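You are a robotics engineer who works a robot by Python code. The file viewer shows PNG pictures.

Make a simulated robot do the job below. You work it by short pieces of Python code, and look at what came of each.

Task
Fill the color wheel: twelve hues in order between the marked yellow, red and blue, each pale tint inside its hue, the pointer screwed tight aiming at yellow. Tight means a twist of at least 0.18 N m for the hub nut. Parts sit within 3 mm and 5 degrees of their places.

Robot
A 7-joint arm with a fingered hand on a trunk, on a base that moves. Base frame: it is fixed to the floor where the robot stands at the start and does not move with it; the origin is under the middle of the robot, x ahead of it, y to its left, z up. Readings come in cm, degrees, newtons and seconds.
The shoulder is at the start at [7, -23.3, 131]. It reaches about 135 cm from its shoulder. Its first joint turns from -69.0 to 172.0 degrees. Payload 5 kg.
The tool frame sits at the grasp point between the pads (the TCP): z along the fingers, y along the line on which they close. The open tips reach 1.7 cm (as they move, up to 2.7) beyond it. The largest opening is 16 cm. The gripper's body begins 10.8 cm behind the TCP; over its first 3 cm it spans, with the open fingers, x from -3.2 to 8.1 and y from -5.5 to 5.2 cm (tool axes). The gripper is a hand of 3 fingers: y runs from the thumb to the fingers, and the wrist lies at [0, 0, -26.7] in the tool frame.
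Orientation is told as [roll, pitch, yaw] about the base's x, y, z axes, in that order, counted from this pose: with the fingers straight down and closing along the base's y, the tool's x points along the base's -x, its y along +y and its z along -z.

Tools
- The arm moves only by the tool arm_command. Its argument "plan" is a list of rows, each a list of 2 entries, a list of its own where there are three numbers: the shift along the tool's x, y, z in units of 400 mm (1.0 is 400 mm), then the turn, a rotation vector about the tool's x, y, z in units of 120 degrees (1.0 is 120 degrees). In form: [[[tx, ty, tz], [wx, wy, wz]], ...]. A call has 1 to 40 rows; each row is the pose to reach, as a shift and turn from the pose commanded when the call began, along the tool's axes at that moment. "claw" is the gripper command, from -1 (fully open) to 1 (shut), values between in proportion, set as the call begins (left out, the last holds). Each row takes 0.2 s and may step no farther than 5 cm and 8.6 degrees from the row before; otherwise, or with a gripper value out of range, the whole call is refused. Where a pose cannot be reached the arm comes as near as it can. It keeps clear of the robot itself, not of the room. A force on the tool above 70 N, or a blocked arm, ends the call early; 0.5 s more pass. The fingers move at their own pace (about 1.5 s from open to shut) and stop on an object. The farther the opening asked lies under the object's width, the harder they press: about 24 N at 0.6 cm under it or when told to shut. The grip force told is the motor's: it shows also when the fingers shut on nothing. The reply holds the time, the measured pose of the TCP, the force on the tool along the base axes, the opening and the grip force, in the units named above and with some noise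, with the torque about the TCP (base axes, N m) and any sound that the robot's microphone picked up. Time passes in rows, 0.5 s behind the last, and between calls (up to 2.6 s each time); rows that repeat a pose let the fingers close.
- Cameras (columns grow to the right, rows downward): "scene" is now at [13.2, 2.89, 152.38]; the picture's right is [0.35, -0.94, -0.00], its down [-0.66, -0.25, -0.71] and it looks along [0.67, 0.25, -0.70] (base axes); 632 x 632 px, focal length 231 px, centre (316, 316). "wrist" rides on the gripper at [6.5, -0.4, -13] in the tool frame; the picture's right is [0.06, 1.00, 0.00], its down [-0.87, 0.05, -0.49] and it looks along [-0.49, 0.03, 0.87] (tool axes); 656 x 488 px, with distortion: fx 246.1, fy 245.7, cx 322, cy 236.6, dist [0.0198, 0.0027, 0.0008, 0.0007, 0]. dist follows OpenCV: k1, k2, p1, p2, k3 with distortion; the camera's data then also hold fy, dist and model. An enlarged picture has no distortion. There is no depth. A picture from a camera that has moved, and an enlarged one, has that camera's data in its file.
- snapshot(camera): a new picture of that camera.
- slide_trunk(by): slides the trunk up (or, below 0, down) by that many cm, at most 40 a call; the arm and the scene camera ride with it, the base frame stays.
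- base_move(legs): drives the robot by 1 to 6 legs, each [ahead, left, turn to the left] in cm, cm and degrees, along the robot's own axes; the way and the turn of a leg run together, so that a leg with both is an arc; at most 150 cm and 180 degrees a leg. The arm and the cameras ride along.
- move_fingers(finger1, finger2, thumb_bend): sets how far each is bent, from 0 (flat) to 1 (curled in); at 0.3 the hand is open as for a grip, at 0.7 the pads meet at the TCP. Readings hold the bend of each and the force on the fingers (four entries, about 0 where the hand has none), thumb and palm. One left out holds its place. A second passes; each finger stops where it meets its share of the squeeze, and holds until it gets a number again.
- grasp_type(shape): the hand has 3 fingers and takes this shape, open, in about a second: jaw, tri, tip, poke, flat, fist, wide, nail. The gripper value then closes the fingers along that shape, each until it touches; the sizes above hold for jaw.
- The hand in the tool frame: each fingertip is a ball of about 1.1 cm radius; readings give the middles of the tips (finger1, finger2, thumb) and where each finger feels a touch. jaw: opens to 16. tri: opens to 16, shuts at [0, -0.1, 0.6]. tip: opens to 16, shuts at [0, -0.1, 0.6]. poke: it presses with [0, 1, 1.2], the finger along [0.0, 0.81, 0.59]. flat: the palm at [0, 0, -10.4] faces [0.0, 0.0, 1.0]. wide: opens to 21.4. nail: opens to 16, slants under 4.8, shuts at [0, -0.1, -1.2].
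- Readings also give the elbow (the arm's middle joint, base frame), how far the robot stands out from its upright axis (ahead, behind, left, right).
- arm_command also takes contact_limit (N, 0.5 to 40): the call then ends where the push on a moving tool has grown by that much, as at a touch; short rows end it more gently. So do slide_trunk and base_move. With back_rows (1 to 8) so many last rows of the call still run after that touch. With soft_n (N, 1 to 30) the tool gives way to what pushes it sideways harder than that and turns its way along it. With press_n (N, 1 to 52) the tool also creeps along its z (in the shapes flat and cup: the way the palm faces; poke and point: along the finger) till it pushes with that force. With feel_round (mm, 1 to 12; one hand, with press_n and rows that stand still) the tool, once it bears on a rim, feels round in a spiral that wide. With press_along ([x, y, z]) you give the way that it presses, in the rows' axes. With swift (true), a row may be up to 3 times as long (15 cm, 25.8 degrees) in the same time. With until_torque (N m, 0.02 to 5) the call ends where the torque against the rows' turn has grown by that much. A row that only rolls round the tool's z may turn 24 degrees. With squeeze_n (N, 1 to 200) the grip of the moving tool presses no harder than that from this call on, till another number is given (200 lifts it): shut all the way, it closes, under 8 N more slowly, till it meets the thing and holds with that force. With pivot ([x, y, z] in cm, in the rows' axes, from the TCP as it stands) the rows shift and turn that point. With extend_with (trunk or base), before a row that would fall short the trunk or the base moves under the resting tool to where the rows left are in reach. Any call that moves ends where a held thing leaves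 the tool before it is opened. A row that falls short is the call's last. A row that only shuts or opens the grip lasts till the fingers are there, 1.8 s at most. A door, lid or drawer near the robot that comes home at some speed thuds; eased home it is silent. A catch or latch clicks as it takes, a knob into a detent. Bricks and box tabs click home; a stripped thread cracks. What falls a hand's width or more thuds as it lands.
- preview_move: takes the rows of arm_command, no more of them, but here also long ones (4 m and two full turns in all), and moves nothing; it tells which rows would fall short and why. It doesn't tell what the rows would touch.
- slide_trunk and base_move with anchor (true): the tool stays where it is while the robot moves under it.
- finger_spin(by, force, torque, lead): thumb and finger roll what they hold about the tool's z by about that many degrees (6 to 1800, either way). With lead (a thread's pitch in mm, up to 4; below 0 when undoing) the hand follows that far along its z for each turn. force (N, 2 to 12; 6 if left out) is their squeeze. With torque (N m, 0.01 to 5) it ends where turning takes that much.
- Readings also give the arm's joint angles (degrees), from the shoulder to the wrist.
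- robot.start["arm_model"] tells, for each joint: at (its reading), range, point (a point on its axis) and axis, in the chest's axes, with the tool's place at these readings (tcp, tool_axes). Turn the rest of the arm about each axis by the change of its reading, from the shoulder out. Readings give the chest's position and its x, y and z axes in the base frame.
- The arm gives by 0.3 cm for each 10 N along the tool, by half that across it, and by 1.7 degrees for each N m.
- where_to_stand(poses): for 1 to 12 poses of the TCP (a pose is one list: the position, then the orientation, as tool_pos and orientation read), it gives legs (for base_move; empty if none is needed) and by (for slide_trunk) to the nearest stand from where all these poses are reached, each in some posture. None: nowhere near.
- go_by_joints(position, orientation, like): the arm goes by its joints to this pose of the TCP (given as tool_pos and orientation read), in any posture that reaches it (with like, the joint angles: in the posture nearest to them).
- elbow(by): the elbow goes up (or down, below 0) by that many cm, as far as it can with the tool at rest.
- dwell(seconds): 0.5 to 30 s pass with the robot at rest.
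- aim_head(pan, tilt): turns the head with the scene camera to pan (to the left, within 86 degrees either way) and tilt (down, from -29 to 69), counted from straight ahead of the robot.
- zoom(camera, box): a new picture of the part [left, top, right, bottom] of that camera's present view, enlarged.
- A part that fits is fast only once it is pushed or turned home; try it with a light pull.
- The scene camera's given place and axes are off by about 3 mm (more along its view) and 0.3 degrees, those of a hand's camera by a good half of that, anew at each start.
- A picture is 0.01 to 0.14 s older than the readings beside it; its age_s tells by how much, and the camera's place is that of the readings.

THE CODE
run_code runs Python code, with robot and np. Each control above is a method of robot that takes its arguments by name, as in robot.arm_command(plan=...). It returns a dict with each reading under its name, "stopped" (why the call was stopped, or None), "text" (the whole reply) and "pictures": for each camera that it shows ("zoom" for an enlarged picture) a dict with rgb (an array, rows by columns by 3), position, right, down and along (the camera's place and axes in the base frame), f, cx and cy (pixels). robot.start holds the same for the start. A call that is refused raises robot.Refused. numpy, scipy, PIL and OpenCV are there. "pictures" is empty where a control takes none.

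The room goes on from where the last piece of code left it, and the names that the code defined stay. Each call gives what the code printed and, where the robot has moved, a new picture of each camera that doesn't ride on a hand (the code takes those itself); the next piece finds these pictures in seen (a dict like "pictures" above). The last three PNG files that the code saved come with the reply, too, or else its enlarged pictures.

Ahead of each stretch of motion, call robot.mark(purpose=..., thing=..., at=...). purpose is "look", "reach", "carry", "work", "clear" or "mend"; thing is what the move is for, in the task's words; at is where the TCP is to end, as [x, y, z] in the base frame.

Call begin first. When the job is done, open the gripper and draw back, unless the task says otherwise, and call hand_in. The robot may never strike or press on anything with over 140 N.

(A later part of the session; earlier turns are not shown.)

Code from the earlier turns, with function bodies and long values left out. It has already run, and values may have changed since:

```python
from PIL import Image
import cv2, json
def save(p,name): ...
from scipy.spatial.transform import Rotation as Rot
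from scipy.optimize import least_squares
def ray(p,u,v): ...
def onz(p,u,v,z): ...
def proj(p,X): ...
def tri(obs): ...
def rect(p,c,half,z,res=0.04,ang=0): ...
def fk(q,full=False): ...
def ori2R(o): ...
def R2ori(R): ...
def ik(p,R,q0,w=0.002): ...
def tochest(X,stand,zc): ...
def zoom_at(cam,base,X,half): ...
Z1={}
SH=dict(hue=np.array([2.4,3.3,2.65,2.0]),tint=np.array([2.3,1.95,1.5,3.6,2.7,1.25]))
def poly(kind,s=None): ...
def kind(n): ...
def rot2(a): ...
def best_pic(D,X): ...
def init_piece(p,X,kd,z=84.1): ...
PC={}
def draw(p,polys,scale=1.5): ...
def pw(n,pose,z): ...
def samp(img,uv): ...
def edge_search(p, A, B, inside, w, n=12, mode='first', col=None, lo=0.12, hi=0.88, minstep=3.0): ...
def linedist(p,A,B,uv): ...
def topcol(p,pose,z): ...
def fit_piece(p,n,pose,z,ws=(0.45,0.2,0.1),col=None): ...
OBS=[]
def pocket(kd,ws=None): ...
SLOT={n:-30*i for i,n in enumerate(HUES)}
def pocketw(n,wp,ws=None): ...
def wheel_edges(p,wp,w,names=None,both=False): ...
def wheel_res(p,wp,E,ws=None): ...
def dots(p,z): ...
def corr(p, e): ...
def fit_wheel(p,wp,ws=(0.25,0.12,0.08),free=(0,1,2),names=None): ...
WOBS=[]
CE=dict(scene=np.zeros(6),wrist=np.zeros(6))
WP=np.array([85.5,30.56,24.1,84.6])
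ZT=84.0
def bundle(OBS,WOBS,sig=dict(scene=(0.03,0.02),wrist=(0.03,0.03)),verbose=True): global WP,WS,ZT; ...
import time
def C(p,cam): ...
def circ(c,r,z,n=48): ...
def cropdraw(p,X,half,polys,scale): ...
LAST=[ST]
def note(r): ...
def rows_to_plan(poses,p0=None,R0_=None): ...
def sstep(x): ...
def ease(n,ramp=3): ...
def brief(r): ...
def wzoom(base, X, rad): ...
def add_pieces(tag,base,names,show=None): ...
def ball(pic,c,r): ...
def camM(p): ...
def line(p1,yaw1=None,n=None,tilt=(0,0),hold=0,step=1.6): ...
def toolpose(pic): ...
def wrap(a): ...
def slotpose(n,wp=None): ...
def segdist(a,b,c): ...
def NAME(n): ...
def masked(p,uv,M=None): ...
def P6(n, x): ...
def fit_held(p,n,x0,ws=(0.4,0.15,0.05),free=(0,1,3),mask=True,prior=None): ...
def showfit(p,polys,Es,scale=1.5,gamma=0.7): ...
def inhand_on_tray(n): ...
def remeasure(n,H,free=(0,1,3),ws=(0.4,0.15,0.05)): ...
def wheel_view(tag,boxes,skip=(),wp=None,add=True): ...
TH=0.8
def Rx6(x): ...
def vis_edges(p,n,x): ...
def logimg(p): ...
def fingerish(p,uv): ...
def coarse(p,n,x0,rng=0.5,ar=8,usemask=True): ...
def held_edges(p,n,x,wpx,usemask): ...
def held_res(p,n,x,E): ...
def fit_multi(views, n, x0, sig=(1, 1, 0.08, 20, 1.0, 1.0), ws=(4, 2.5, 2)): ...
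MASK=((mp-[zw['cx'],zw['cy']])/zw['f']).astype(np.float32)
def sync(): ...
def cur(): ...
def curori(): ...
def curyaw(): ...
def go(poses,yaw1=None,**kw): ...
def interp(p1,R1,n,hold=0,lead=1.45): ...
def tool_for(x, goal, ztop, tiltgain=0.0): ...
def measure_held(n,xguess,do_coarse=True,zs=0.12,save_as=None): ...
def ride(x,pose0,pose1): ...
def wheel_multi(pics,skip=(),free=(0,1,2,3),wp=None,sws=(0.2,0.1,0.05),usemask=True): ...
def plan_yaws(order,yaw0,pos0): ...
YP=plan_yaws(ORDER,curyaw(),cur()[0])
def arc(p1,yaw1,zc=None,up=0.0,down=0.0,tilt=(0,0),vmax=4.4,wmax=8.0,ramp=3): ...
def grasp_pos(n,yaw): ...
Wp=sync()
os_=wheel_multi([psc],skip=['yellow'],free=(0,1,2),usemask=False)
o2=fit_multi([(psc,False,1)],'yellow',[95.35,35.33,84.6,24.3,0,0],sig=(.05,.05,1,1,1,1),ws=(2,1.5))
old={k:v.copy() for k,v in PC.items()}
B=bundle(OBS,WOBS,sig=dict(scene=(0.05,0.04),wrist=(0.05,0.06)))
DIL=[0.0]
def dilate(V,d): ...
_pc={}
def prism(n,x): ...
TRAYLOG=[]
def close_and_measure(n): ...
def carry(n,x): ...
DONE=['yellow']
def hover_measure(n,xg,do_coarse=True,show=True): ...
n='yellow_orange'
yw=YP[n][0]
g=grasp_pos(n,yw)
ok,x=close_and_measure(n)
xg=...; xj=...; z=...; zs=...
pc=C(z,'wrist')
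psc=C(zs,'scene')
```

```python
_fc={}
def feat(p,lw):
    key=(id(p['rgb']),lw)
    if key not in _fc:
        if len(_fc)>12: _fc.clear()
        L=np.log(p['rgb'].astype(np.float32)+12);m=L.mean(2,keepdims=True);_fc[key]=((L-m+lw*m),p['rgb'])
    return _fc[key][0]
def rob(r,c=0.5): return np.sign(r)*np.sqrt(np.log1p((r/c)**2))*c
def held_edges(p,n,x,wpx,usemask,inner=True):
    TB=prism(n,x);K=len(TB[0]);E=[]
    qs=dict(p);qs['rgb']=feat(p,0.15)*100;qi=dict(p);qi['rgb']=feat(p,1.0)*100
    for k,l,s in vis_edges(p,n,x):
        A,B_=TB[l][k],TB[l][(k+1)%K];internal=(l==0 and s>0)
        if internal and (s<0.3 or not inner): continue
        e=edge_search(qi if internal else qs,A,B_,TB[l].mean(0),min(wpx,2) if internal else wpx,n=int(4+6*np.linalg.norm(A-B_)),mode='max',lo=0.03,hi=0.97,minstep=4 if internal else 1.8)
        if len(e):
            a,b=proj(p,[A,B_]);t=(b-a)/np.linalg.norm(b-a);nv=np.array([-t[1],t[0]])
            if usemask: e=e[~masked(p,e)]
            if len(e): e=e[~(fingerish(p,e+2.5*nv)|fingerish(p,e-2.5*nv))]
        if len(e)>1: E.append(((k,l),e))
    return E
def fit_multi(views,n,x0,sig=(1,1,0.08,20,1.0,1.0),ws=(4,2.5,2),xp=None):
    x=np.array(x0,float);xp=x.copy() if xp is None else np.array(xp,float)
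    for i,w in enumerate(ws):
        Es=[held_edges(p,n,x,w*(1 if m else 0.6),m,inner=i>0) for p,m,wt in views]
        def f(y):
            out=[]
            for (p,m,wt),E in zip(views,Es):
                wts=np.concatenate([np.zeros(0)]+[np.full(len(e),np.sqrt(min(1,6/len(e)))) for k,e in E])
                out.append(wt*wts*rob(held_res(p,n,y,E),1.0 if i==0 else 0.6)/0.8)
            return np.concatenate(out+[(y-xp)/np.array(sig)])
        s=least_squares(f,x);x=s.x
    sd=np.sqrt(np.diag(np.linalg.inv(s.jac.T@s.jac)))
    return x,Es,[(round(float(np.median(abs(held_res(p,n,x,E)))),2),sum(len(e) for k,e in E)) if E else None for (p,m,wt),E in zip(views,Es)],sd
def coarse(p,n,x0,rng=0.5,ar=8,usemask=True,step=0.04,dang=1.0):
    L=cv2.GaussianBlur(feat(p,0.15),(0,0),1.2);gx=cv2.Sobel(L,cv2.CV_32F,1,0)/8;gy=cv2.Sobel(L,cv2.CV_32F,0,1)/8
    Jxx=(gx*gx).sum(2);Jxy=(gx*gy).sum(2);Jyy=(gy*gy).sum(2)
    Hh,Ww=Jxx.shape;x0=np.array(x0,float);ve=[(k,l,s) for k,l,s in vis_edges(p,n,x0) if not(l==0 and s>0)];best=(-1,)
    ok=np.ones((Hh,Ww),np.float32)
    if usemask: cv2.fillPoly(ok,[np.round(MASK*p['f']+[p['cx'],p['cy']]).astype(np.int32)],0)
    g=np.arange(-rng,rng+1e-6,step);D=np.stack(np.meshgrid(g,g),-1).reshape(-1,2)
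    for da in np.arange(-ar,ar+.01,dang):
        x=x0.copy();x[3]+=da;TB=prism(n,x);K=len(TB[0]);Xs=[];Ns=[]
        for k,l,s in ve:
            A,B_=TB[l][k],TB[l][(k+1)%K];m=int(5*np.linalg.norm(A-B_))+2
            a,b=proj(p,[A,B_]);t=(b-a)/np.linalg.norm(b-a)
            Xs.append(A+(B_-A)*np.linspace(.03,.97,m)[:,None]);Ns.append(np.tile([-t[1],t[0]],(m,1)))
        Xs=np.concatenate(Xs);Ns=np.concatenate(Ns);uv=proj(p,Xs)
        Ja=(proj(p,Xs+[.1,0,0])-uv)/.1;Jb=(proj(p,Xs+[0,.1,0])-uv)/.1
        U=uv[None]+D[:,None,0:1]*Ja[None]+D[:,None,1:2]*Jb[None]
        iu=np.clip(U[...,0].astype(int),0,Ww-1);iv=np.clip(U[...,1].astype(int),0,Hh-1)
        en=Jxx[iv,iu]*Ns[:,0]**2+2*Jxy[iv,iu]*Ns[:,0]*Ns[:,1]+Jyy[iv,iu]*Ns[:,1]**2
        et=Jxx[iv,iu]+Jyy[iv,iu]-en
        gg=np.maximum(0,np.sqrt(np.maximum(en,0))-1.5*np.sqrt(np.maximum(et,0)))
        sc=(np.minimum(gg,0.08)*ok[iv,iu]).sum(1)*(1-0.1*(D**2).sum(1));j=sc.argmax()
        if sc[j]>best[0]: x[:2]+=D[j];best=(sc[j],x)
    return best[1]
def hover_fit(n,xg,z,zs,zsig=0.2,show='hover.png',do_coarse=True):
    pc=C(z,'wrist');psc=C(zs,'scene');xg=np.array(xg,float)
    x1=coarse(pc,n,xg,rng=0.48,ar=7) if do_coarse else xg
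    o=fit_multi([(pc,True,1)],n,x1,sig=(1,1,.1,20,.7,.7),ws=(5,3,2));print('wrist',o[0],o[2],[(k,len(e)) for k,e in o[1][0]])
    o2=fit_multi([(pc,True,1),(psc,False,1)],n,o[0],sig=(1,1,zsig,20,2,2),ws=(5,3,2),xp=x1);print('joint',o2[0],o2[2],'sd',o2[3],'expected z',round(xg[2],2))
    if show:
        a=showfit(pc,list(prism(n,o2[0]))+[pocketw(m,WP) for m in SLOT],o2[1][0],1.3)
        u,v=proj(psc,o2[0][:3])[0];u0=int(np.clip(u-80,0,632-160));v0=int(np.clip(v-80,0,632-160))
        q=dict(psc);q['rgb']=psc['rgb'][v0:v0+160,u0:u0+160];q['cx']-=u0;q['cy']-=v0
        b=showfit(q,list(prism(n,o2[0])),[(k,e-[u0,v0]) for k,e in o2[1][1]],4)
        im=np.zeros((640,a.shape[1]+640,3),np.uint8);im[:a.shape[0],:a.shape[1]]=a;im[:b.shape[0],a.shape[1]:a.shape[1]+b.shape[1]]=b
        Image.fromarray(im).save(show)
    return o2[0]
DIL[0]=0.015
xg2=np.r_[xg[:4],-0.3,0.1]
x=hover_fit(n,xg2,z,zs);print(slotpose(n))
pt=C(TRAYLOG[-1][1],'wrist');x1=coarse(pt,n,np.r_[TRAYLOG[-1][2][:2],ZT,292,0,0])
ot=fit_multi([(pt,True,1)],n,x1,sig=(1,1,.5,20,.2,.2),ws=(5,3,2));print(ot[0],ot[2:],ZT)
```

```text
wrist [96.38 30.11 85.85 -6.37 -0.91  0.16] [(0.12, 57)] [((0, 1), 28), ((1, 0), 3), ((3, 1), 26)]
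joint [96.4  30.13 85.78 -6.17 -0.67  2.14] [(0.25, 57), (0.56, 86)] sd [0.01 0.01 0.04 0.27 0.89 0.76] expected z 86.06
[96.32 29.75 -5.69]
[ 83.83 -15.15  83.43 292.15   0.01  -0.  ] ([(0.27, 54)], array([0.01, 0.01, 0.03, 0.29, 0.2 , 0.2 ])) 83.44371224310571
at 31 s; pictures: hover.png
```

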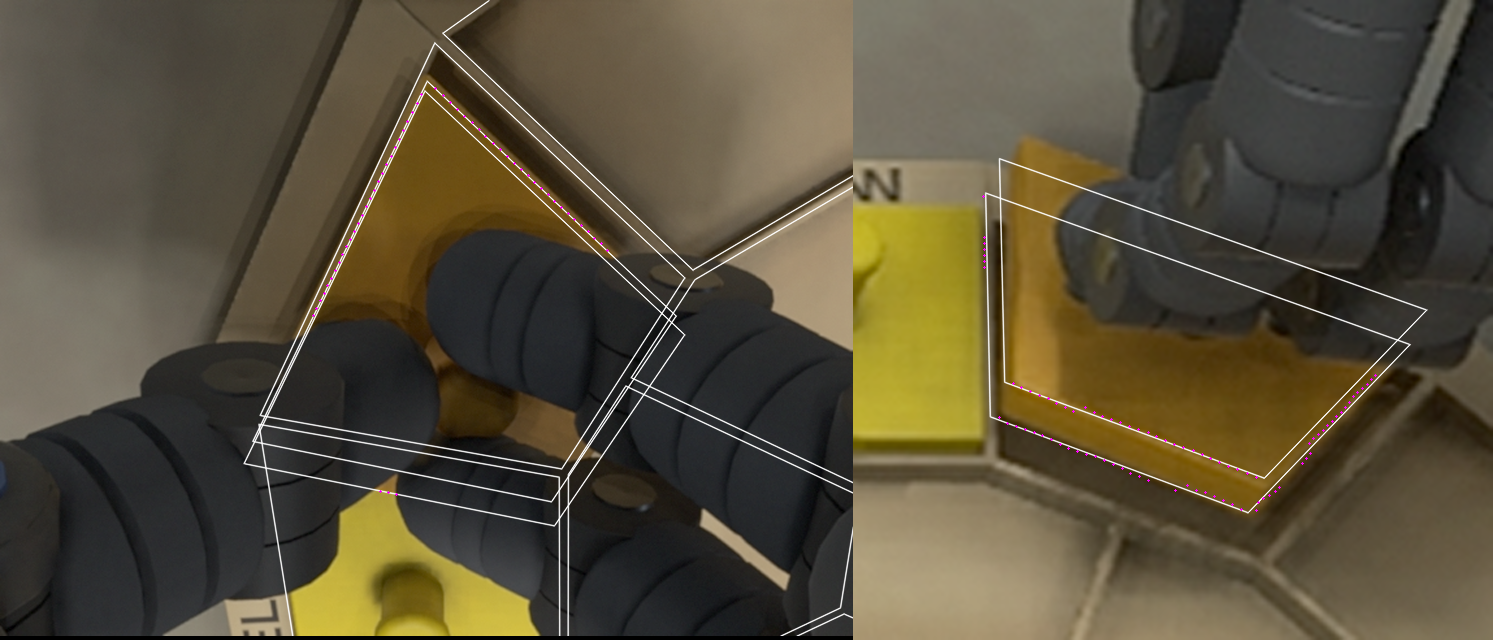

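```python
u,v=proj(psc,xj[:3])[0];u0=int(max(0,u-80));v0=int(max(0,v-80))
sp_=lambda a,b:np.array([u0+a/6,v0+b/6])
def f(y):
    T,Bt=prism(n,y);r=[]
    for X,q in [(T[1],sp_(221,223)),(T[2],sp_(202,597)),(T[3],sp_(582,747)),(Bt[2],sp_(179,638)),(Bt[3],sp_(557,794))]: r+=list(proj(psc,X)[0]-q)
    for X,q in [(T[0],(659/2,129/2)),(Bt[0],(657/2,112/2))]: r+=list(proj(pc,X)[0]-q)
    for A,B_,q in [(Bt[3],Bt[0],(948,393)),(Bt[0],Bt[1],(455,515)),(T[0],T[1],(478,497)),(T[1],T[2],(590,756))]: r+=list(linedist(pc,A,B_,np.array([q])/2))
    return np.array(r)
s=least_squares(f,x);xm=s.x;print(xm,s.fun,np.sqrt(np.diag(np.linalg.inv(s.jac.T@s.jac)))*0.5)
p,R=cur();print(R.T@(xm[:3]-p),R2ori(R))
a=showfit(pc,list(prism(n,xm)),[],1.3);b=cropdraw(psc,xj[:3],80,list(prism(n,xm)),4)
im=np.zeros((640,a.shape[1]+640,3),np.uint8);im[:a.shape[0],:a.shape[1]]=a;im[:b.shape[0],a.shape[1]:a.shape[1]+b.shape[1]]=b
Image.fromarray(im).save('hover.png')
```

```text
[96.44 29.98 85.99 -6.94  0.1  -4.21] [-1.66 -0.34 -0.94 -0.77 -0.11 -0.15 -0.66  0.03  0.01 -0.39  1.05 -0.08 -0.93 -0.26 -1.15  0.07 -0.39 -0.41] [0.01 0.01 0.02 0.09 0.33 0.43]
[-0.06  0.67  2.04] [ -0.26   0.19 107.07]
at 31 s; pictures: hover.png
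```

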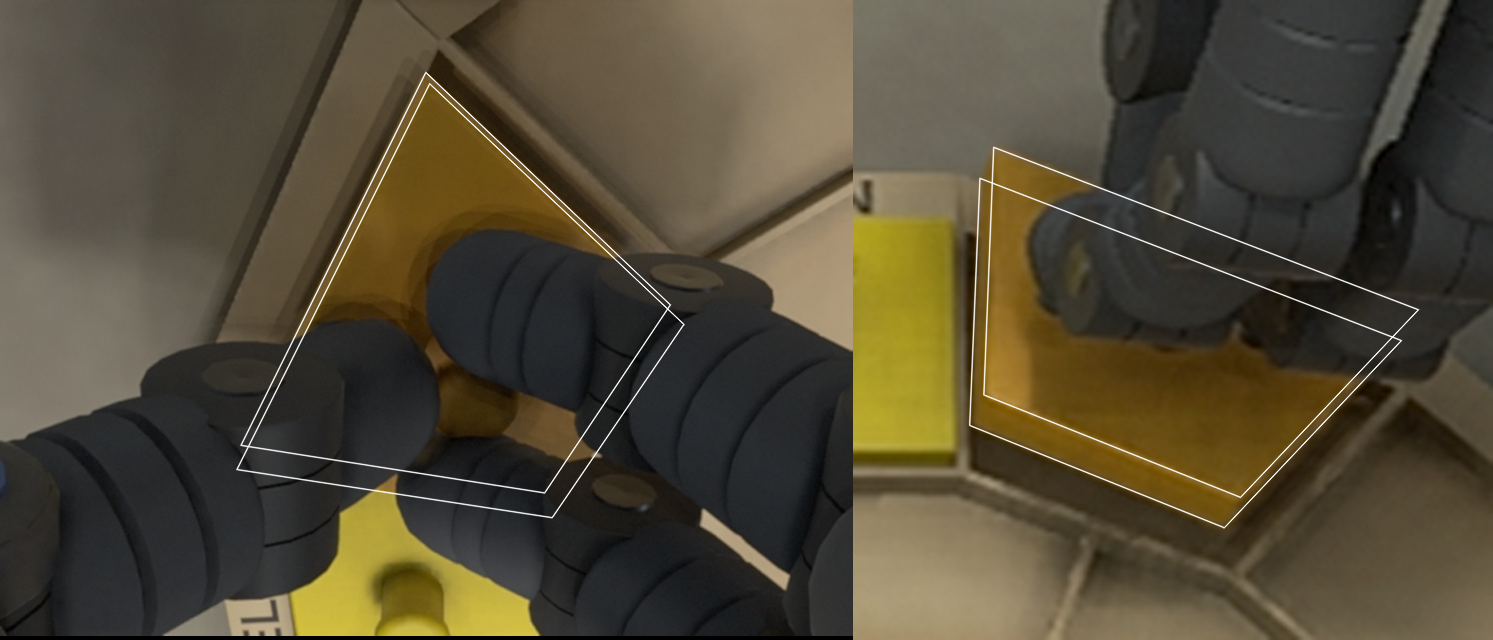

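```python
def fingermask(p,usemask):
    c=cv2.GaussianBlur(p['rgb'].astype(np.float32),(0,0),0.8);mx=c.max(2);mn=c.min(2)
    m=((mx<70)&(mx-mn<0.27*mx+2)&(c[...,2]>=c[...,0]-2)).astype(np.uint8)
    m=cv2.morphologyEx(m,cv2.MORPH_OPEN,np.ones((3,3),np.uint8));m=cv2.dilate(m,np.ones((5,5),np.uint8))
    if usemask: cv2.fillPoly(m,[np.round(MASK*p['f']+[p['cx'],p['cy']]).astype(np.int32)],1)
    return m
def dmap(p,n,x,usemask,lw=0.12):
    F=cv2.GaussianBlur(feat(p,lw),(0,0),0.7);fm=fingermask(p,usemask)
    T,_=prism(n,x);t=np.zeros(fm.shape,np.uint8);cv2.fillPoly(t,[np.round(proj(p,x[:3]+(T-x[:3])*0.8)).astype(np.int32)],1)
    sel=(t>0)&(fm==0)
    if sel.sum()<30: return None
    cp=np.median(F[sel],0)
    return np.linalg.norm(F-cp,axis=2).astype(np.float32),(1-fm).astype(np.float32),cp
def bil(M,uv): return cv2.remap(M,(uv[...,0]-.5).astype(np.float32),(uv[...,1]-.5).astype(np.float32),cv2.INTER_LINEAR,borderMode=cv2.BORDER_CONSTANT,borderValue=0)
def cem(views,n,x0,sig=(.25,.25,.15,3,2.5,2.5),N=1500,iters=14,seed=0):
    rs=np.random.RandomState(seed);x0=np.array(x0,float);sig=np.array(sig,float)
    T0,B0=prism(n,np.zeros(6));K=len(T0);data=[]
    for p,m,wt in views:
        d=dmap(p,n,x0,m)
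        if d is None: continue
        A=[];Tn=[];Wt=[]
        for k,l,s in vis_edges(p,n,x0):
            if l==0 and s>0: continue
            S_=(T0,B0)[l];a,b=S_[k],S_[(k+1)%K];mm=int(5*np.linalg.norm(a-b))+2
            A.append(a+(b-a)*np.linspace(.03,.97,mm)[:,None]);Tn.append(np.tile((b-a)/np.linalg.norm(b-a),(mm,1)))
        A=np.concatenate(A);Tn=np.concatenate(Tn);Rm=Rx6(x0)
        uv=proj(p,A@Rm.T+x0[:3]);tv=proj(p,(A+0.1*Tn)@Rm.T+x0[:3])-uv;nv=np.c_[-tv[:,1],tv[:,0]];nv/=np.linalg.norm(nv,axis=1)[:,None]
        nv*=np.sign(((uv-proj(p,x0[:3]-[0,0,.4]))*nv).sum(1))[:,None]
        data.append((p,d,A,nv,wt,m))
    mu=x0.copy();cov=np.diag(sig**2)
    for it in range(iters):
        X=rs.multivariate_normal(mu,cov,N);Rm=Rot.from_euler('zxy',X[:,3:6],degrees=True).as_matrix();sc=np.zeros(N)
        for p,(D,ok,cp),A,nv,wt,m in data:
            uv=proj(p,(np.einsum('nij,mj->nmi',Rm,A)+X[:,None,:3]).reshape(-1,3)).reshape(N,-1,2)
            s=0;offs=(1.5,3,5) if it<iters-4 else (1.2,2.5)
            for o in offs:
                o=o*(1 if m else 0.7)
                s=s+np.clip(bil(D,uv+o*nv)-bil(D,uv-o*nv)*1.0,-0.45,0.45)*bil(ok,uv+o*nv)*bil(ok,uv-o*nv)/len(offs)
            sc+=wt*s.sum(1)
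        sc-=0.02*sc.max()*0.5*(((X-x0)/sig/1.5)**2).sum(1)
        el=X[np.argsort(-sc)[:N//15]];mu=el.mean(0);cov=0.7*np.cov(el.T)+0.3*cov
    return mu,sc.max()
def held_edges(p,n,x,wpx,usemask,inner=True):
    TB=prism(n,x);K=len(TB[0]);E=[];d=dmap(p,n,x,usemask)
    if d is None: return E
    qs=dict(p);qs['rgb']=np.repeat(d[0][...,None],3,2)*58;qi=dict(p);qi['rgb']=feat(p,1.0)*100
    for k,l,s in vis_edges(p,n,x):
        A,B_=TB[l][k],TB[l][(k+1)%K];internal=(l==0 and s>0)
        if internal and (s<0.45 or not inner): continue
        e=edge_search(qi if internal else qs,A,B_,TB[l].mean(0),min(wpx,2) if internal else wpx,n=int(4+6*np.linalg.norm(A-B_)),mode='max',lo=0.03,hi=0.97,minstep=4 if internal else 1.5)
        if len(e):
            a,b=proj(p,[A,B_]);t=(b-a)/np.linalg.norm(b-a);nv=np.array([-t[1],t[0]])
            e=e[(bil(d[1],(e+1.5*nv)[None])[0]>.5)&(bil(d[1],(e-1.5*nv)[None])[0]>.5)]
        if len(e)>1: E.append(((k,l),e))
    return E
def hover_fit(n,xg,z,zs,show='hover.png',ds=(0,0,0)):
    pc=C(z,'wrist');psc=C(zs,'scene');psc['position']=psc['position']+ds;V=[(pc,True,1),(psc,False,1)]
    x1,sc=max([cem(V,n,xg,seed=s) for s in (0,1)],key=lambda t:t[1])
    o2=fit_multi(V,n,x1,sig=(1,1,.2,20,2,2),ws=(2.5,2));p,R=toolpose(z)
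    print('search',x1,'\njoint',o2[0],o2[2],'sd',o2[3],'expected',np.array(xg),'loc',R.T@(o2[0][:3]-p))
    if show:
        a=showfit(pc,list(prism(n,o2[0]))+[pocketw(m,WP) for m in SLOT],o2[1][0],1.3)
        u,v=proj(psc,o2[0][:3])[0];u0=int(np.clip(u-80,0,632-160));v0=int(np.clip(v-80,0,632-160))
        q=dict(psc);q['rgb']=psc['rgb'][v0:v0+160,u0:u0+160];q['cx']-=u0;q['cy']-=v0
        b=showfit(q,list(prism(n,o2[0])),[(k,e-[u0,v0]) for k,e in o2[1][1]],4)
        im=np.zeros((640,a.shape[1]+640,3),np.uint8);im[:a.shape[0],:a.shape[1]]=a;im[:b.shape[0],a.shape[1]:a.shape[1]+b.shape[1]]=b
        Image.fromarray(im).save(show)
    return o2[0]
t0=time.time();x=hover_fit(n,xg2,z,zs);print(time.time()-t0,xm)
```

```text
search [96.51 30.41 86.4  -6.46  2.07  2.39] 
joint [96.51 30.43 86.43 -6.51  2.1   1.7 ] [(0.11, 26), (0.18, 86)] sd [0.01 0.01 0.03 0.32 0.99 0.53] expected [96.4  29.91 86.06 -6.32 -0.3   0.1 ] loc [-0.47  0.47  1.6 ]
11.264784812927246 [96.44 29.98 85.99 -6.94  0.1  -4.21]
at 31 s; pictures: hover.png
```

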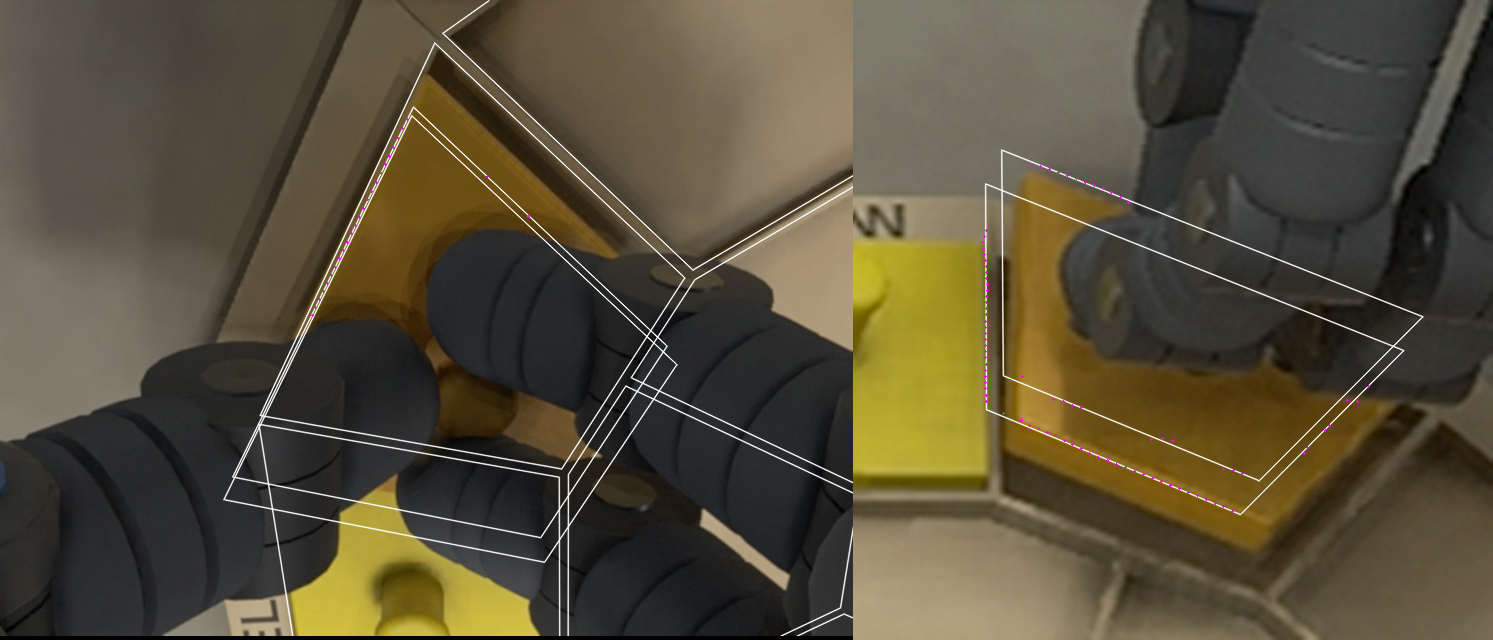

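```python
d1=dmap(pc,n,xg2,True);d2=dmap(psc,n,xg2,False);print(d1[2],d2[2])
a=np.clip(d1[0]*200,0,255)*(0.3+0.7*d1[1]);b=(np.clip(d2[0]*200,0,255)*(0.3+0.7*d2[1]))[v0:v0+160,u0:u0+160]
b=cv2.resize(b,(489,489),interpolation=cv2.INTER_NEAREST)
Image.fromarray(np.hstack([a,b]).astype(np.uint8)).save('a.png')
print(cem([(pc,True,1)],n,xg2));print(cem([(pc,True,1),(psc,False,1)],n,xm,sig=(.02,.02,.02,.2,.2,.2)))
```

```text
[ 1.07  0.67 -0.4 ] [0.72 0.54 0.06]
(array([96.41, 30.06, 85.94, -6.21,  0.14,  0.87]), np.float64(10.82062218143254))
(array([96.35, 29.96, 85.86, -6.29, -0.04, -3.77]), np.float64(3.042015077881919))
at 31 s; pictures: a.png
```

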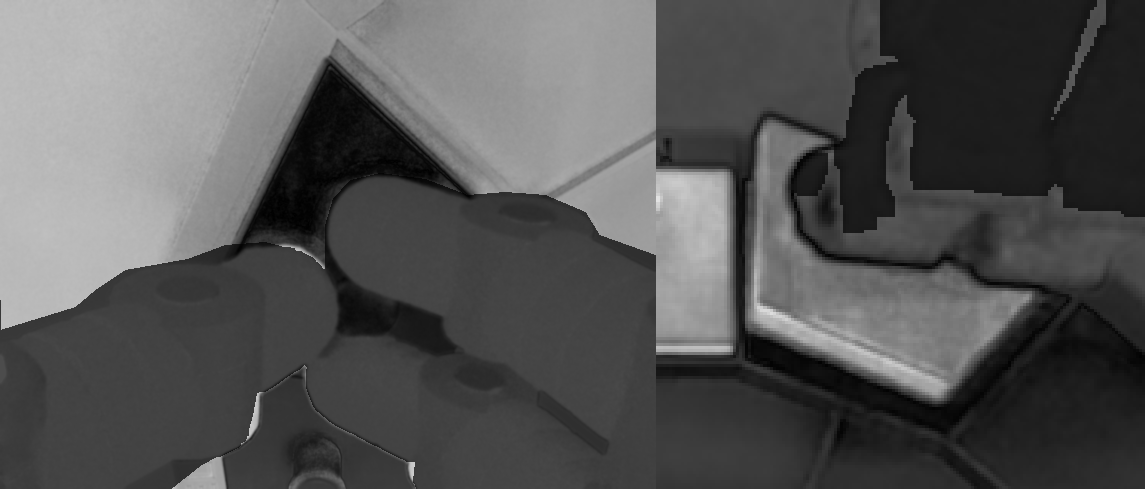

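```python
def on_toolx(pic,u,v,xv):
    p,R=toolpose(pic);o,d=ray(C(pic,'wrist'),u,v);o=R.T@(o-p);d=R.T@d;return o+d*(xv-o[0])/d[0]
Wp=sync()
print(on_toolx(z,1055/2,427/2,2.7),on_toolx(z,958/2,757/2,-0.3),on_toolx(z,374/2,580/2,1.3),on_toolx(Wp,905/2,458/2,2.8),on_toolx(Wp,385/2,490/2,1.45))
def finger_caps(ft):
    caps=[]
    for i,t in enumerate(np.array(ft)):
        s=1 if i<2 else -1;x_=(1.5,-1.5,0)[i];k=1.0 if i<2 else 1.1;dy=abs(t[1])-1.0
        tip=np.array([x_,t[1],t[2]]);dip=np.array([x_,s*(3.0+0.8*dy),-0.9]);pip=np.array([x_,s*(5.0+0.4*dy),-3.9]);mcp=np.array([x_,s*4.3,-10.5])
        caps+=[(tip,dip,1.15*k),(dip,pip,1.3*k),(pip,mcp,1.45*k)]
        for j,r_,h in [(dip,1.2*k,1.2*k),(pip,1.4*k,1.3*k)]:
            for a in np.linspace(0,6.28,10): o=np.array([0,np.cos(a),np.sin(a)])*(r_-0.15);caps.append((j+o-[h,0,0],j+o+[h,0,0],0.25))
    caps+=[(np.array([0,-2.5,-13.5]),np.array([0,2.5,-13.5]),4.0),(np.array([7,-.4,-13]),np.array([2,0,-17]),2.0),(np.array([0,0,-14]),np.array([0,0,-30]),4)]
    return caps
def handmask(pic,pose,ft):
    p,R=pose;m=np.zeros(pic['rgb'].shape[:2],np.uint8)
    for a,b,r_ in finger_caps(ft):
        for t in np.linspace(0,1,10):
            X=p+R@(a+(b-a)*t);d=np.dot(X-pic['position'],pic['along']);u,v=proj(pic,X)[0]
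            cosv=d/np.linalg.norm(X-pic['position'])
            cv2.circle(m,(int(u*4),int(v*4)),int(4*(r_*pic['f']/d/cosv**0.5+1)),1,-1,shift=2)
    return m
m=handmask(psc,cur(),LAST[0]['fingertips'])
im=(255*(psc['rgb']/255.)**0.6).astype(np.uint8);im=cv2.resize(im[:330,250:632],None,fx=3,fy=3,interpolation=cv2.INTER_CUBIC)
cs,_=cv2.findContours(cv2.resize(m[:330,250:632],None,fx=3,fy=3,interpolation=cv2.INTER_NEAREST),cv2.RETR_LIST,cv2.CHAIN_APPROX_NONE);cv2.drawContours(im,cs,-1,(255,255,255),1)
Image.fromarray(im).save('a.png')
```

```text
[ 2.7   2.89 -1.58] [-0.3   2.64 -1.45] [ 1.3  -2.18 -1.96] [ 2.8   4.63 -5.17] [ 1.45 -5.01 -5.04]
at 31 s; pictures: a.png
```

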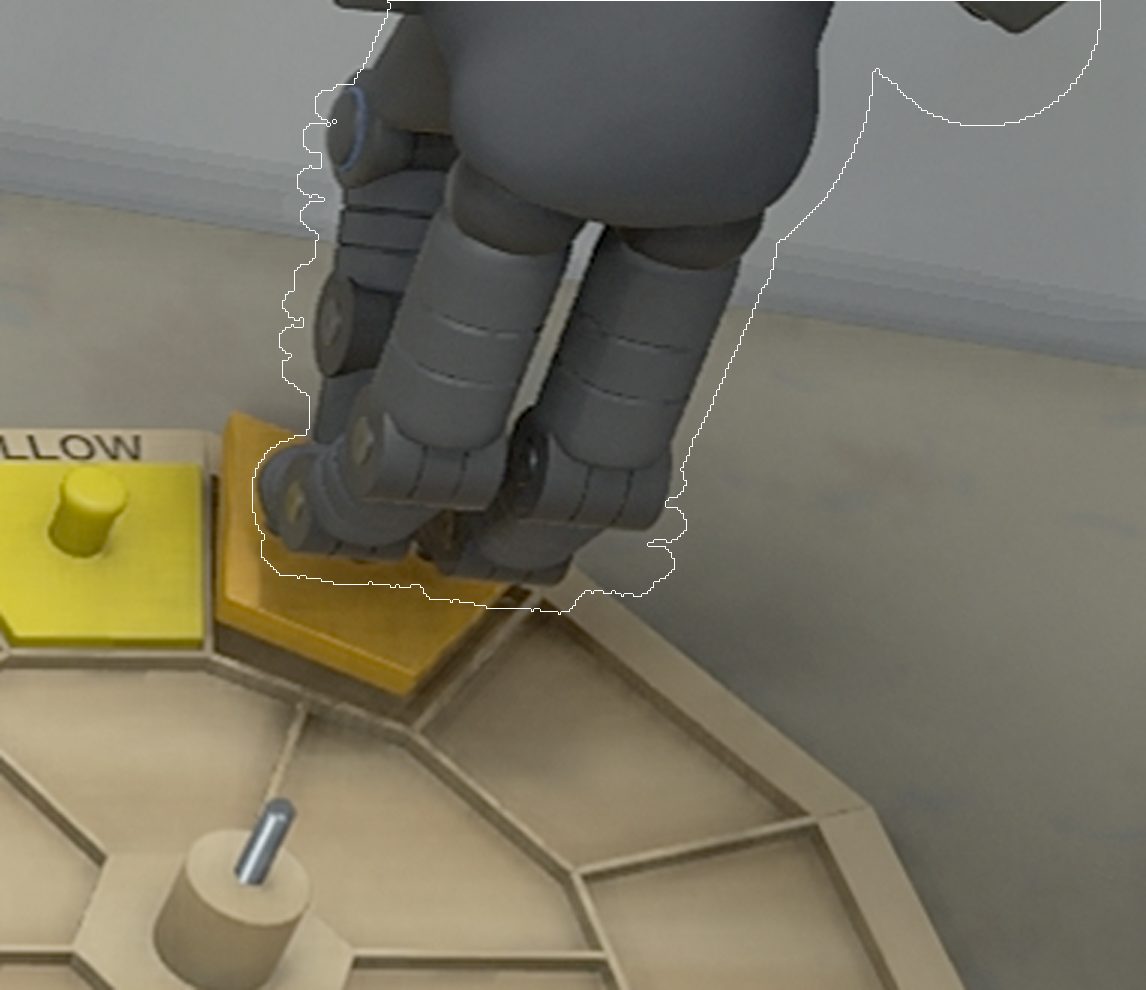

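```python
def finger_caps(ft):
    caps=[]
    for i,t in enumerate(np.array(ft)):
        s=1 if i<2 else -1;x_=(1.5,-1.5,0)[i];k=1.0 if i<2 else 1.1;dy=abs(t[1])-1.0
        tip=np.array([x_,t[1],t[2]]);dip=np.array([x_,s*((2.8 if i<2 else 2.3)+0.8*dy),-1.5 if i<2 else -1.9]);pip=np.array([x_,s*((4.6 if i<2 else 5.0)+0.4*dy),-5.1]);mcp=np.array([x_,s*4.0,-11])
        caps+=[(tip,dip,1.1*k),(dip,pip,1.25*k),(pip,mcp,1.45*k)]
        for j,r_,h in [(dip,1.15*k,1.1*k),(pip,1.35*k,1.25*k)]:
            for a in np.linspace(0,6.28,20): o=np.array([0,np.cos(a),np.sin(a)])*(r_-0.15);caps.append((j+o-[h,0,0],j+o+[h,0,0],0.22))
    caps+=[(np.array([0,-2.5,-13.5]),np.array([0,2.5,-13.5]),4.0),(np.array([7,-.4,-13]),np.array([2,0,-17]),2.0),(np.array([0,0,-14]),np.array([0,0,-30]),4)]
    return caps
def fingermask(p,usemask):
    if not usemask: return p.get('hm',np.zeros(p['rgb'].shape[:2],np.uint8))
    c=cv2.GaussianBlur(p['rgb'].astype(np.float32),(0,0),0.8);mx=c.max(2);mn=c.min(2)
    m=((mx<60)&(mx-mn<0.25*mx+2)&(c[...,2]>=c[...,0]-2)).astype(np.uint8)
    m=cv2.morphologyEx(m,cv2.MORPH_OPEN,np.ones((3,3),np.uint8));m=cv2.dilate(m,np.ones((5,5),np.uint8))
    cv2.fillPoly(m,[np.round(MASK*p['f']+[p['cx'],p['cy']]).astype(np.int32)],1)
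    return m
def hover_fit(n,xg,z,zs,show='hover.png',ds=(0,0,0),seeds=(0,)):
    pc=C(z,'wrist');psc=C(zs,'scene');psc['position']=psc['position']+ds;psc['hm']=handmask(psc,toolpose(z),LAST[0]['fingertips']);V=[(pc,True,1),(psc,False,1)]
    x1,sc=max([cem(V,n,xg,seed=s) for s in seeds],key=lambda t:t[1])
    o2=fit_multi(V,n,x1,sig=(1,1,.2,20,2,2),ws=(2.5,2));p,R=toolpose(z)
    print('search',x1,round(sc,1),'\njoint',o2[0],o2[2],'sd',o2[3],'\nexpected',np.array(xg),'loc',R.T@(o2[0][:3]-p))
    if show:
        a=showfit(pc,list(prism(n,o2[0]))+[pocketw(m,WP) for m in SLOT if m==n],o2[1][0],1.3)
        u,v=proj(psc,o2[0][:3])[0];u0=int(np.clip(u-80,0,632-160));v0=int(np.clip(v-80,0,632-160))
        q=dict(psc);q['rgb']=psc['rgb'][v0:v0+160,u0:u0+160];q['cx']-=u0;q['cy']-=v0
        b=showfit(q,list(prism(n,o2[0])),[(k,e-[u0,v0]) for k,e in o2[1][1]],4)
        im=np.zeros((640,a.shape[1]+640,3),np.uint8);im[:a.shape[0],:a.shape[1]]=a;im[:b.shape[0],a.shape[1]:a.shape[1]+b.shape[1]]=b
        Image.fromarray(im).save(show)
    return o2[0]
t0=time.time();x=hover_fit(n,xg2,z,zs,seeds=(0,1));print(time.time()-t0,xm)
```

```text
search [96.37 29.96 85.93 -7.01  1.62 -4.08] 34.0 
joint [96.36 29.95 85.99 -7.    0.86 -4.95] [(0.25, 57), (0.26, 110)] sd [0.01 0.01 0.03 0.25 0.88 0.59] 
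expected [96.4  29.91 86.06 -6.32 -0.3   0.1 ] loc [-0.06  0.76  2.05]
10.944998502731323 [96.44 29.98 85.99 -6.94  0.1  -4.21]
at 31 s; pictures: hover.png
```

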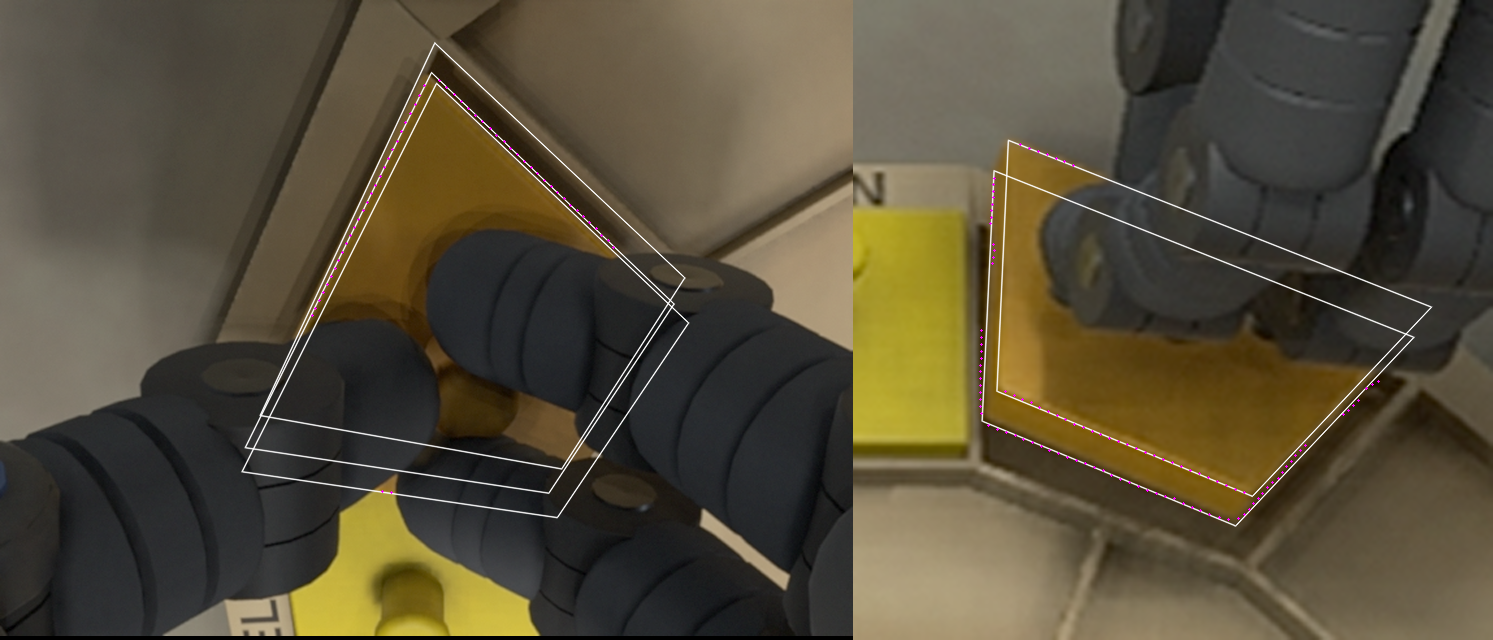

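```python
def wheel_local(n,show=None,free=(0,1,2,3),sig=(.3,.3,.15,.12)):
    # wheel pose as this wrist view sees it
    base=sync();p,R=cur();pics=[]
    for b in [[215,0,455,179],[100,60,340,239],[330,60,570,239],[416,0,656,179],[0,0,240,179],[416,170,656,349],[0,170,240,349],[210,240,450,419]]:
        c=onz(base,(b[0]+b[2])/2,(b[1]+b[3])/2,WP[3])
        if np.linalg.norm(c[:2]-WP[:2])<19: pics.append(C(robot.zoom(camera='wrist',box=b)['pictures']['zoom'],'wrist'))
    names=[m for m in SLOT if m not in DONE and m!=n];w=WP.copy()
    occ=[]
    for pc in pics:
        m=np.zeros(pc['rgb'].shape[:2],np.uint8);cv2.fillPoly(m,[np.round(MASK*pc['f']+[pc['cx'],pc['cy']]).astype(np.int32)],1)
        solids=[np.vstack(prism(d,[*slotpose(d)[:2],WP[3]+.3,slotpose(d)[2],0,0])) [:len(poly(kind(d)))] for d in DONE]
        solids+=[np.vstack([circ(slotpose(d),.75,WP[3]+.3),circ(slotpose(d),.75,WP[3]+2.1)]) for d in DONE]
        if n: 
            sp=slotpose(n);T,Bt=prism(n,[*sp[:2],p[2]-1.9,sp[2],0,0]);solids.append(T.mean(0)+(np.vstack([T,Bt])-T.mean(0))*1.12)
        solids+=[np.vstack([circ(WP,1.3,WP[3]),circ(WP,1.3,WP[3]+2.4)]),np.vstack([circ(WP,.4,WP[3]+2),circ(WP,.4,WP[3]+4.6)])]
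        for X in solids:
            if ((X-pc['position'])@pc['along']).min()>2: cv2.fillConvexPoly(m,cv2.convexHull(np.clip(proj(pc,X),-5000,5000).astype(np.int32)),1)
        occ.append(cv2.dilate(m,np.ones((7,7),np.uint8)))
    for sw in (0.16,0.08,0.05):
        Es=[]
        for pc,m in zip(pics,occ):
            q=dict(pc);q['rgb']=feat(pc,1.0)*130;E=wheel_edges2(q,w,sw,names)
            E=[(k,e[m[np.clip(e[:,1].astype(int),0,m.shape[0]-1),np.clip(e[:,0].astype(int),0,m.shape[1]-1)]==0]) for k,e in E];Es.append([(k,e) for k,e in E if len(e)])
        f=lambda x:np.concatenate([rob(wheel_res2(pc,x,E),1.0)*0.6 for pc,E in zip(pics,Es) if E]+[(x-WP)/np.array(sig)])
        s=least_squares(f,w);w=s.x
    sd=np.sqrt(np.diag(np.linalg.inv(s.jac.T@s.jac)))
    print('wheel here',w,'d',w-WP,'sd',sd,'n',len(s.fun)-4,'med',round(float(np.median(abs(s.fun)))/0.6,2))
    if show:
        j=int(np.argmax([sum(len(e) for k,e in E) for E in Es]))
        Image.fromarray(showfit(pics[j],[wpoly(m,w) for m in list(SLOT)+['rim']],Es[j],1.5)).save(show)
    return w
RIM=[14.75]
def wpoly(n,wp):
    if n!='rim': return pocketw(n,wp)
    a=np.radians(wp[2]+15+30*np.arange(12));r=RIM[0]/np.cos(np.pi/12)
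    return np.c_[wp[0]+r*np.cos(a),wp[1]+r*np.sin(a),np.full(12,wp[3])]
def wheel_res2(p,wp,E):
    cache={};out=[]
    for (n,k),e in E:
        if n not in cache: cache[n]=wpoly(n,wp)
        V=cache[n];out.append(linedist(p,V[k],V[(k+1)%len(V)],e))
    return np.concatenate(out)
def step_edge(p,A,B,bright,w,n):
    # edge with the lit wall top on the side of the 3D point 'bright'
    e=edge_search(p,A,B,bright,w,n=n,mode='max',lo=0.1,hi=0.9,minstep=2.5)
    if not len(e): return e
    a,b=proj(p,[A,B]);t=(b-a)/np.linalg.norm(b-a);nv=np.array([-t[1],t[0]]);nv*=np.sign((proj(p,bright)[0]-a)@nv)
    return e[samp(p['rgb'],e+2*nv).sum(1)>samp(p['rgb'],e-2*nv).sum(1)]
def wheel_edges2(p,wp,w,names):
    E=[];H_,W_=p['rgb'].shape[:2]
    for n in list(names)+['rim']:
        V=wpoly(n,wp);K=len(V);cen=V.mean(0)
        for k in range(K):
            A,B_=V[k],V[(k+1)%K];L=np.linalg.norm(A-B_)
            dd=((np.array([A,B_])-p['position'])@p['along'])
            if dd.min()<4: continue
            uv=proj(p,[A,B_])
            if uv[:,0].max()<0 or uv[:,0].min()>W_ or uv[:,1].max()<0 or uv[:,1].min()>H_: continue
            d=(B_-A)/L;nin=np.array([-d[1],d[0],0]);nin*=np.sign(nin@(cen-A))
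            if n=='rim': nin=-nin
            e=step_edge(p,A,B_,(A+B_)/2-nin*0.5,max(1.5,w*p['f']/dd.mean()),int(2+1.5*L))
            if len(e): E.append(((n,k),e))
    return E
# outer rim size from the first scene picture
q=corr(Z1['wheel'],CE['scene']+B['ts1']);q2=dict(q);q2['rgb']=feat(q,1.0)*130
E=wheel_edges2(q2,WP,0.25,[])
def f(x): RIM[0]=x[0];return rob(wheel_res2(q,WP,E))
s=least_squares(f,[14.75]);RIM[0]=s.x[0];print(RIM,np.median(abs(s.fun)))
wl=wheel_local(n,'a.png');print(slotpose(n,wl),slotpose(n))
```

```text
[np.float64(14.782153924203293)] 0.2075759680314222
wheel here [85.3  30.89 24.33 84.36] d [-0.07  0.05  0.02  0.04] sd [0.01 0.   0.03 0.01] n 468 med 0.26
[96.25 29.8  -5.67] [96.32 29.75 -5.69]
at 31 s; pictures: a.png
```

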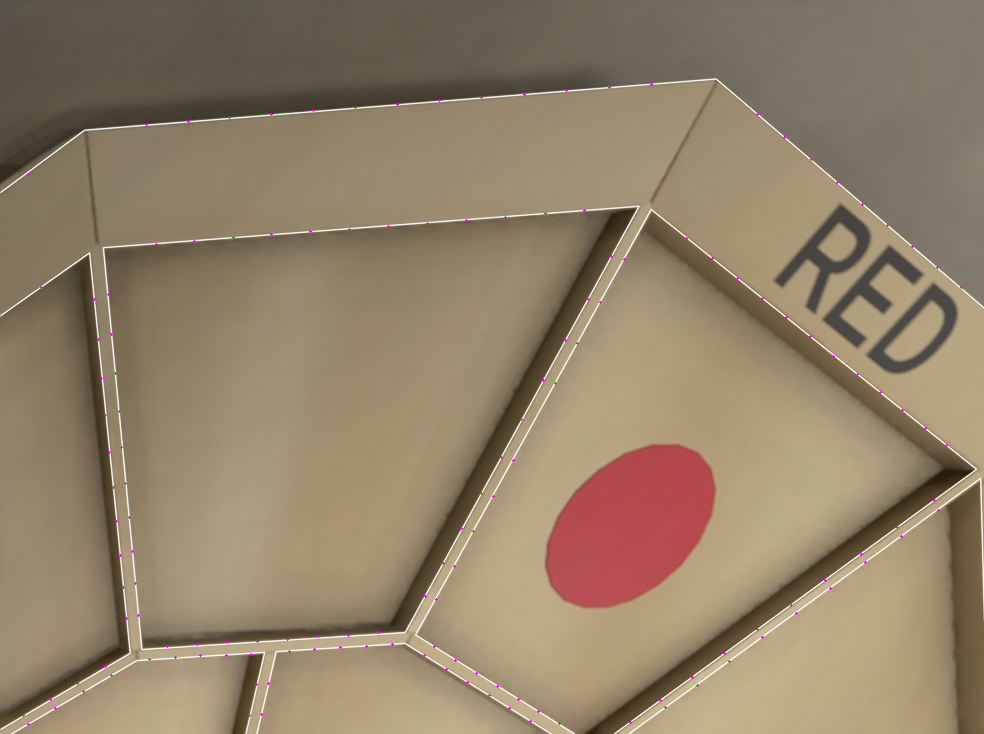

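```python
def lower(n,x,wl,tiltgain=1.0,extra=0.12,nrows=5,lim=3.0):
    sp=slotpose(n,wl);p1,R1=tool_for(x,sp,wl[3]+0.3-extra,tiltgain);pose0=cur()
    p0,Ra=pose0;w=Rot.from_matrix(R1@Ra.T).as_rotvec();ps=[]
    for h,s in [(0.6,0.15),(1,0.36),(1,0.52),(1,0.76),(1,1.0)]:
        ps.append((np.r_[p0[:2]+h*(p1-p0)[:2],p0[2]+s*(p1[2]-p0[2])],Rot.from_rotvec(w*h).as_matrix()@Ra))
    robot.mark(purpose='carry',thing=NAME(n),at=[float(v) for v in p1])
    r=go(ps,contact_limit=lim)
    xg=ride(x,pose0,cur());print('expected',xg,'slot',sp,'top above seat',round(xg[2]-wl[3]-0.3,2),'touch',r.get('touch'))
    return xg
def pics_now():
    z=robot.zoom(camera='wrist',box=[222,130,422,279])['pictures']['zoom']
    S=robot.snapshot(camera='scene')['pictures']['scene']
    return z,zoom_at('scene',S,np.r_[WP[:2],84.6],52.6)
def seatpic(n,z,zs,name='seat.png'):
    psc=C(zs,'scene');u,v=proj(psc,np.r_[slotpose(n)[:2],84.6])[0];u0=int(np.clip(u-80,0,632-160));v0=int(np.clip(v-80,0,632-160))
    q=dict(psc);q['rgb']=psc['rgb'][v0:v0+160,u0:u0+160]
    a=showfit(z,[],[],1.3);b=showfit(q,[],[],4)
    im=np.zeros((640,a.shape[1]+640,3),np.uint8);im[:a.shape[0],:a.shape[1]]=a;im[:b.shape[0],a.shape[1]:a.shape[1]+b.shape[1]]=b
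    Image.fromarray(im).save(name)
x=np.array([96.42,29.97,85.99,-6.95,0.3,-4.3])
xg=lower(n,x,wl)
z,zs=pics_now();x=hover_fit(n,xg,z,zs);seatpic(n,z,zs)
```

```text
t 32.4 pos [97.07, 29.8, 86.95] ori [3.8, -0.9, 108.3] F [2.0, 1.1, 1.3] M [0.0, 0.02, 0.02] gap 0.0 grip 6.2 ff [1.9, 2.7, 0.1, 0.0, 0.1, 0.0] q [101.3, 22.7, -120.8, 82.3, -67.0, 16.7, -44.5] stop stopped in row 5: the force on the tool changed by as much as was asked; the commanded pose now lies on the row's line, as far along as the tool got
    ['touch: [[0.57, 0.54, 0.65], [-0.64, 0.52, 0.6], -]', "joints allow a turn about the tool's z of: [220.0, -140.0]", "stopped in row 5: the force on the tool changed by as much as was asked; the commanded pose now lies on the row's line, as far along as the tool got"]
    err [ 0.12 -0.04  0.54] [ 0.16 -0.12  0.02] cam-read [0.12 0.14 0.12]
expected [96.38 29.77 85.08 -5.63  0.16 -0.12] slot [96.25 29.8  -5.67] top above seat 0.42 touch [[0.57, 0.54, 0.65], [-0.64, 0.52, 0.6], None]
search [96.18 29.74 85.11 -5.81  0.21  1.98] 45.7 
joint [96.17 29.74 85.08 -5.65 -0.07  3.16] [(0.19, 47), (0.26, 105)] sd [0.01 0.01 0.03 0.27 1.06 0.71] 
expected [96.38 29.77 85.08 -5.63  0.16 -0.12] loc [-0.1   0.89  2.06]
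at 32 s; pictures: scene, hover.png, seat.png
```

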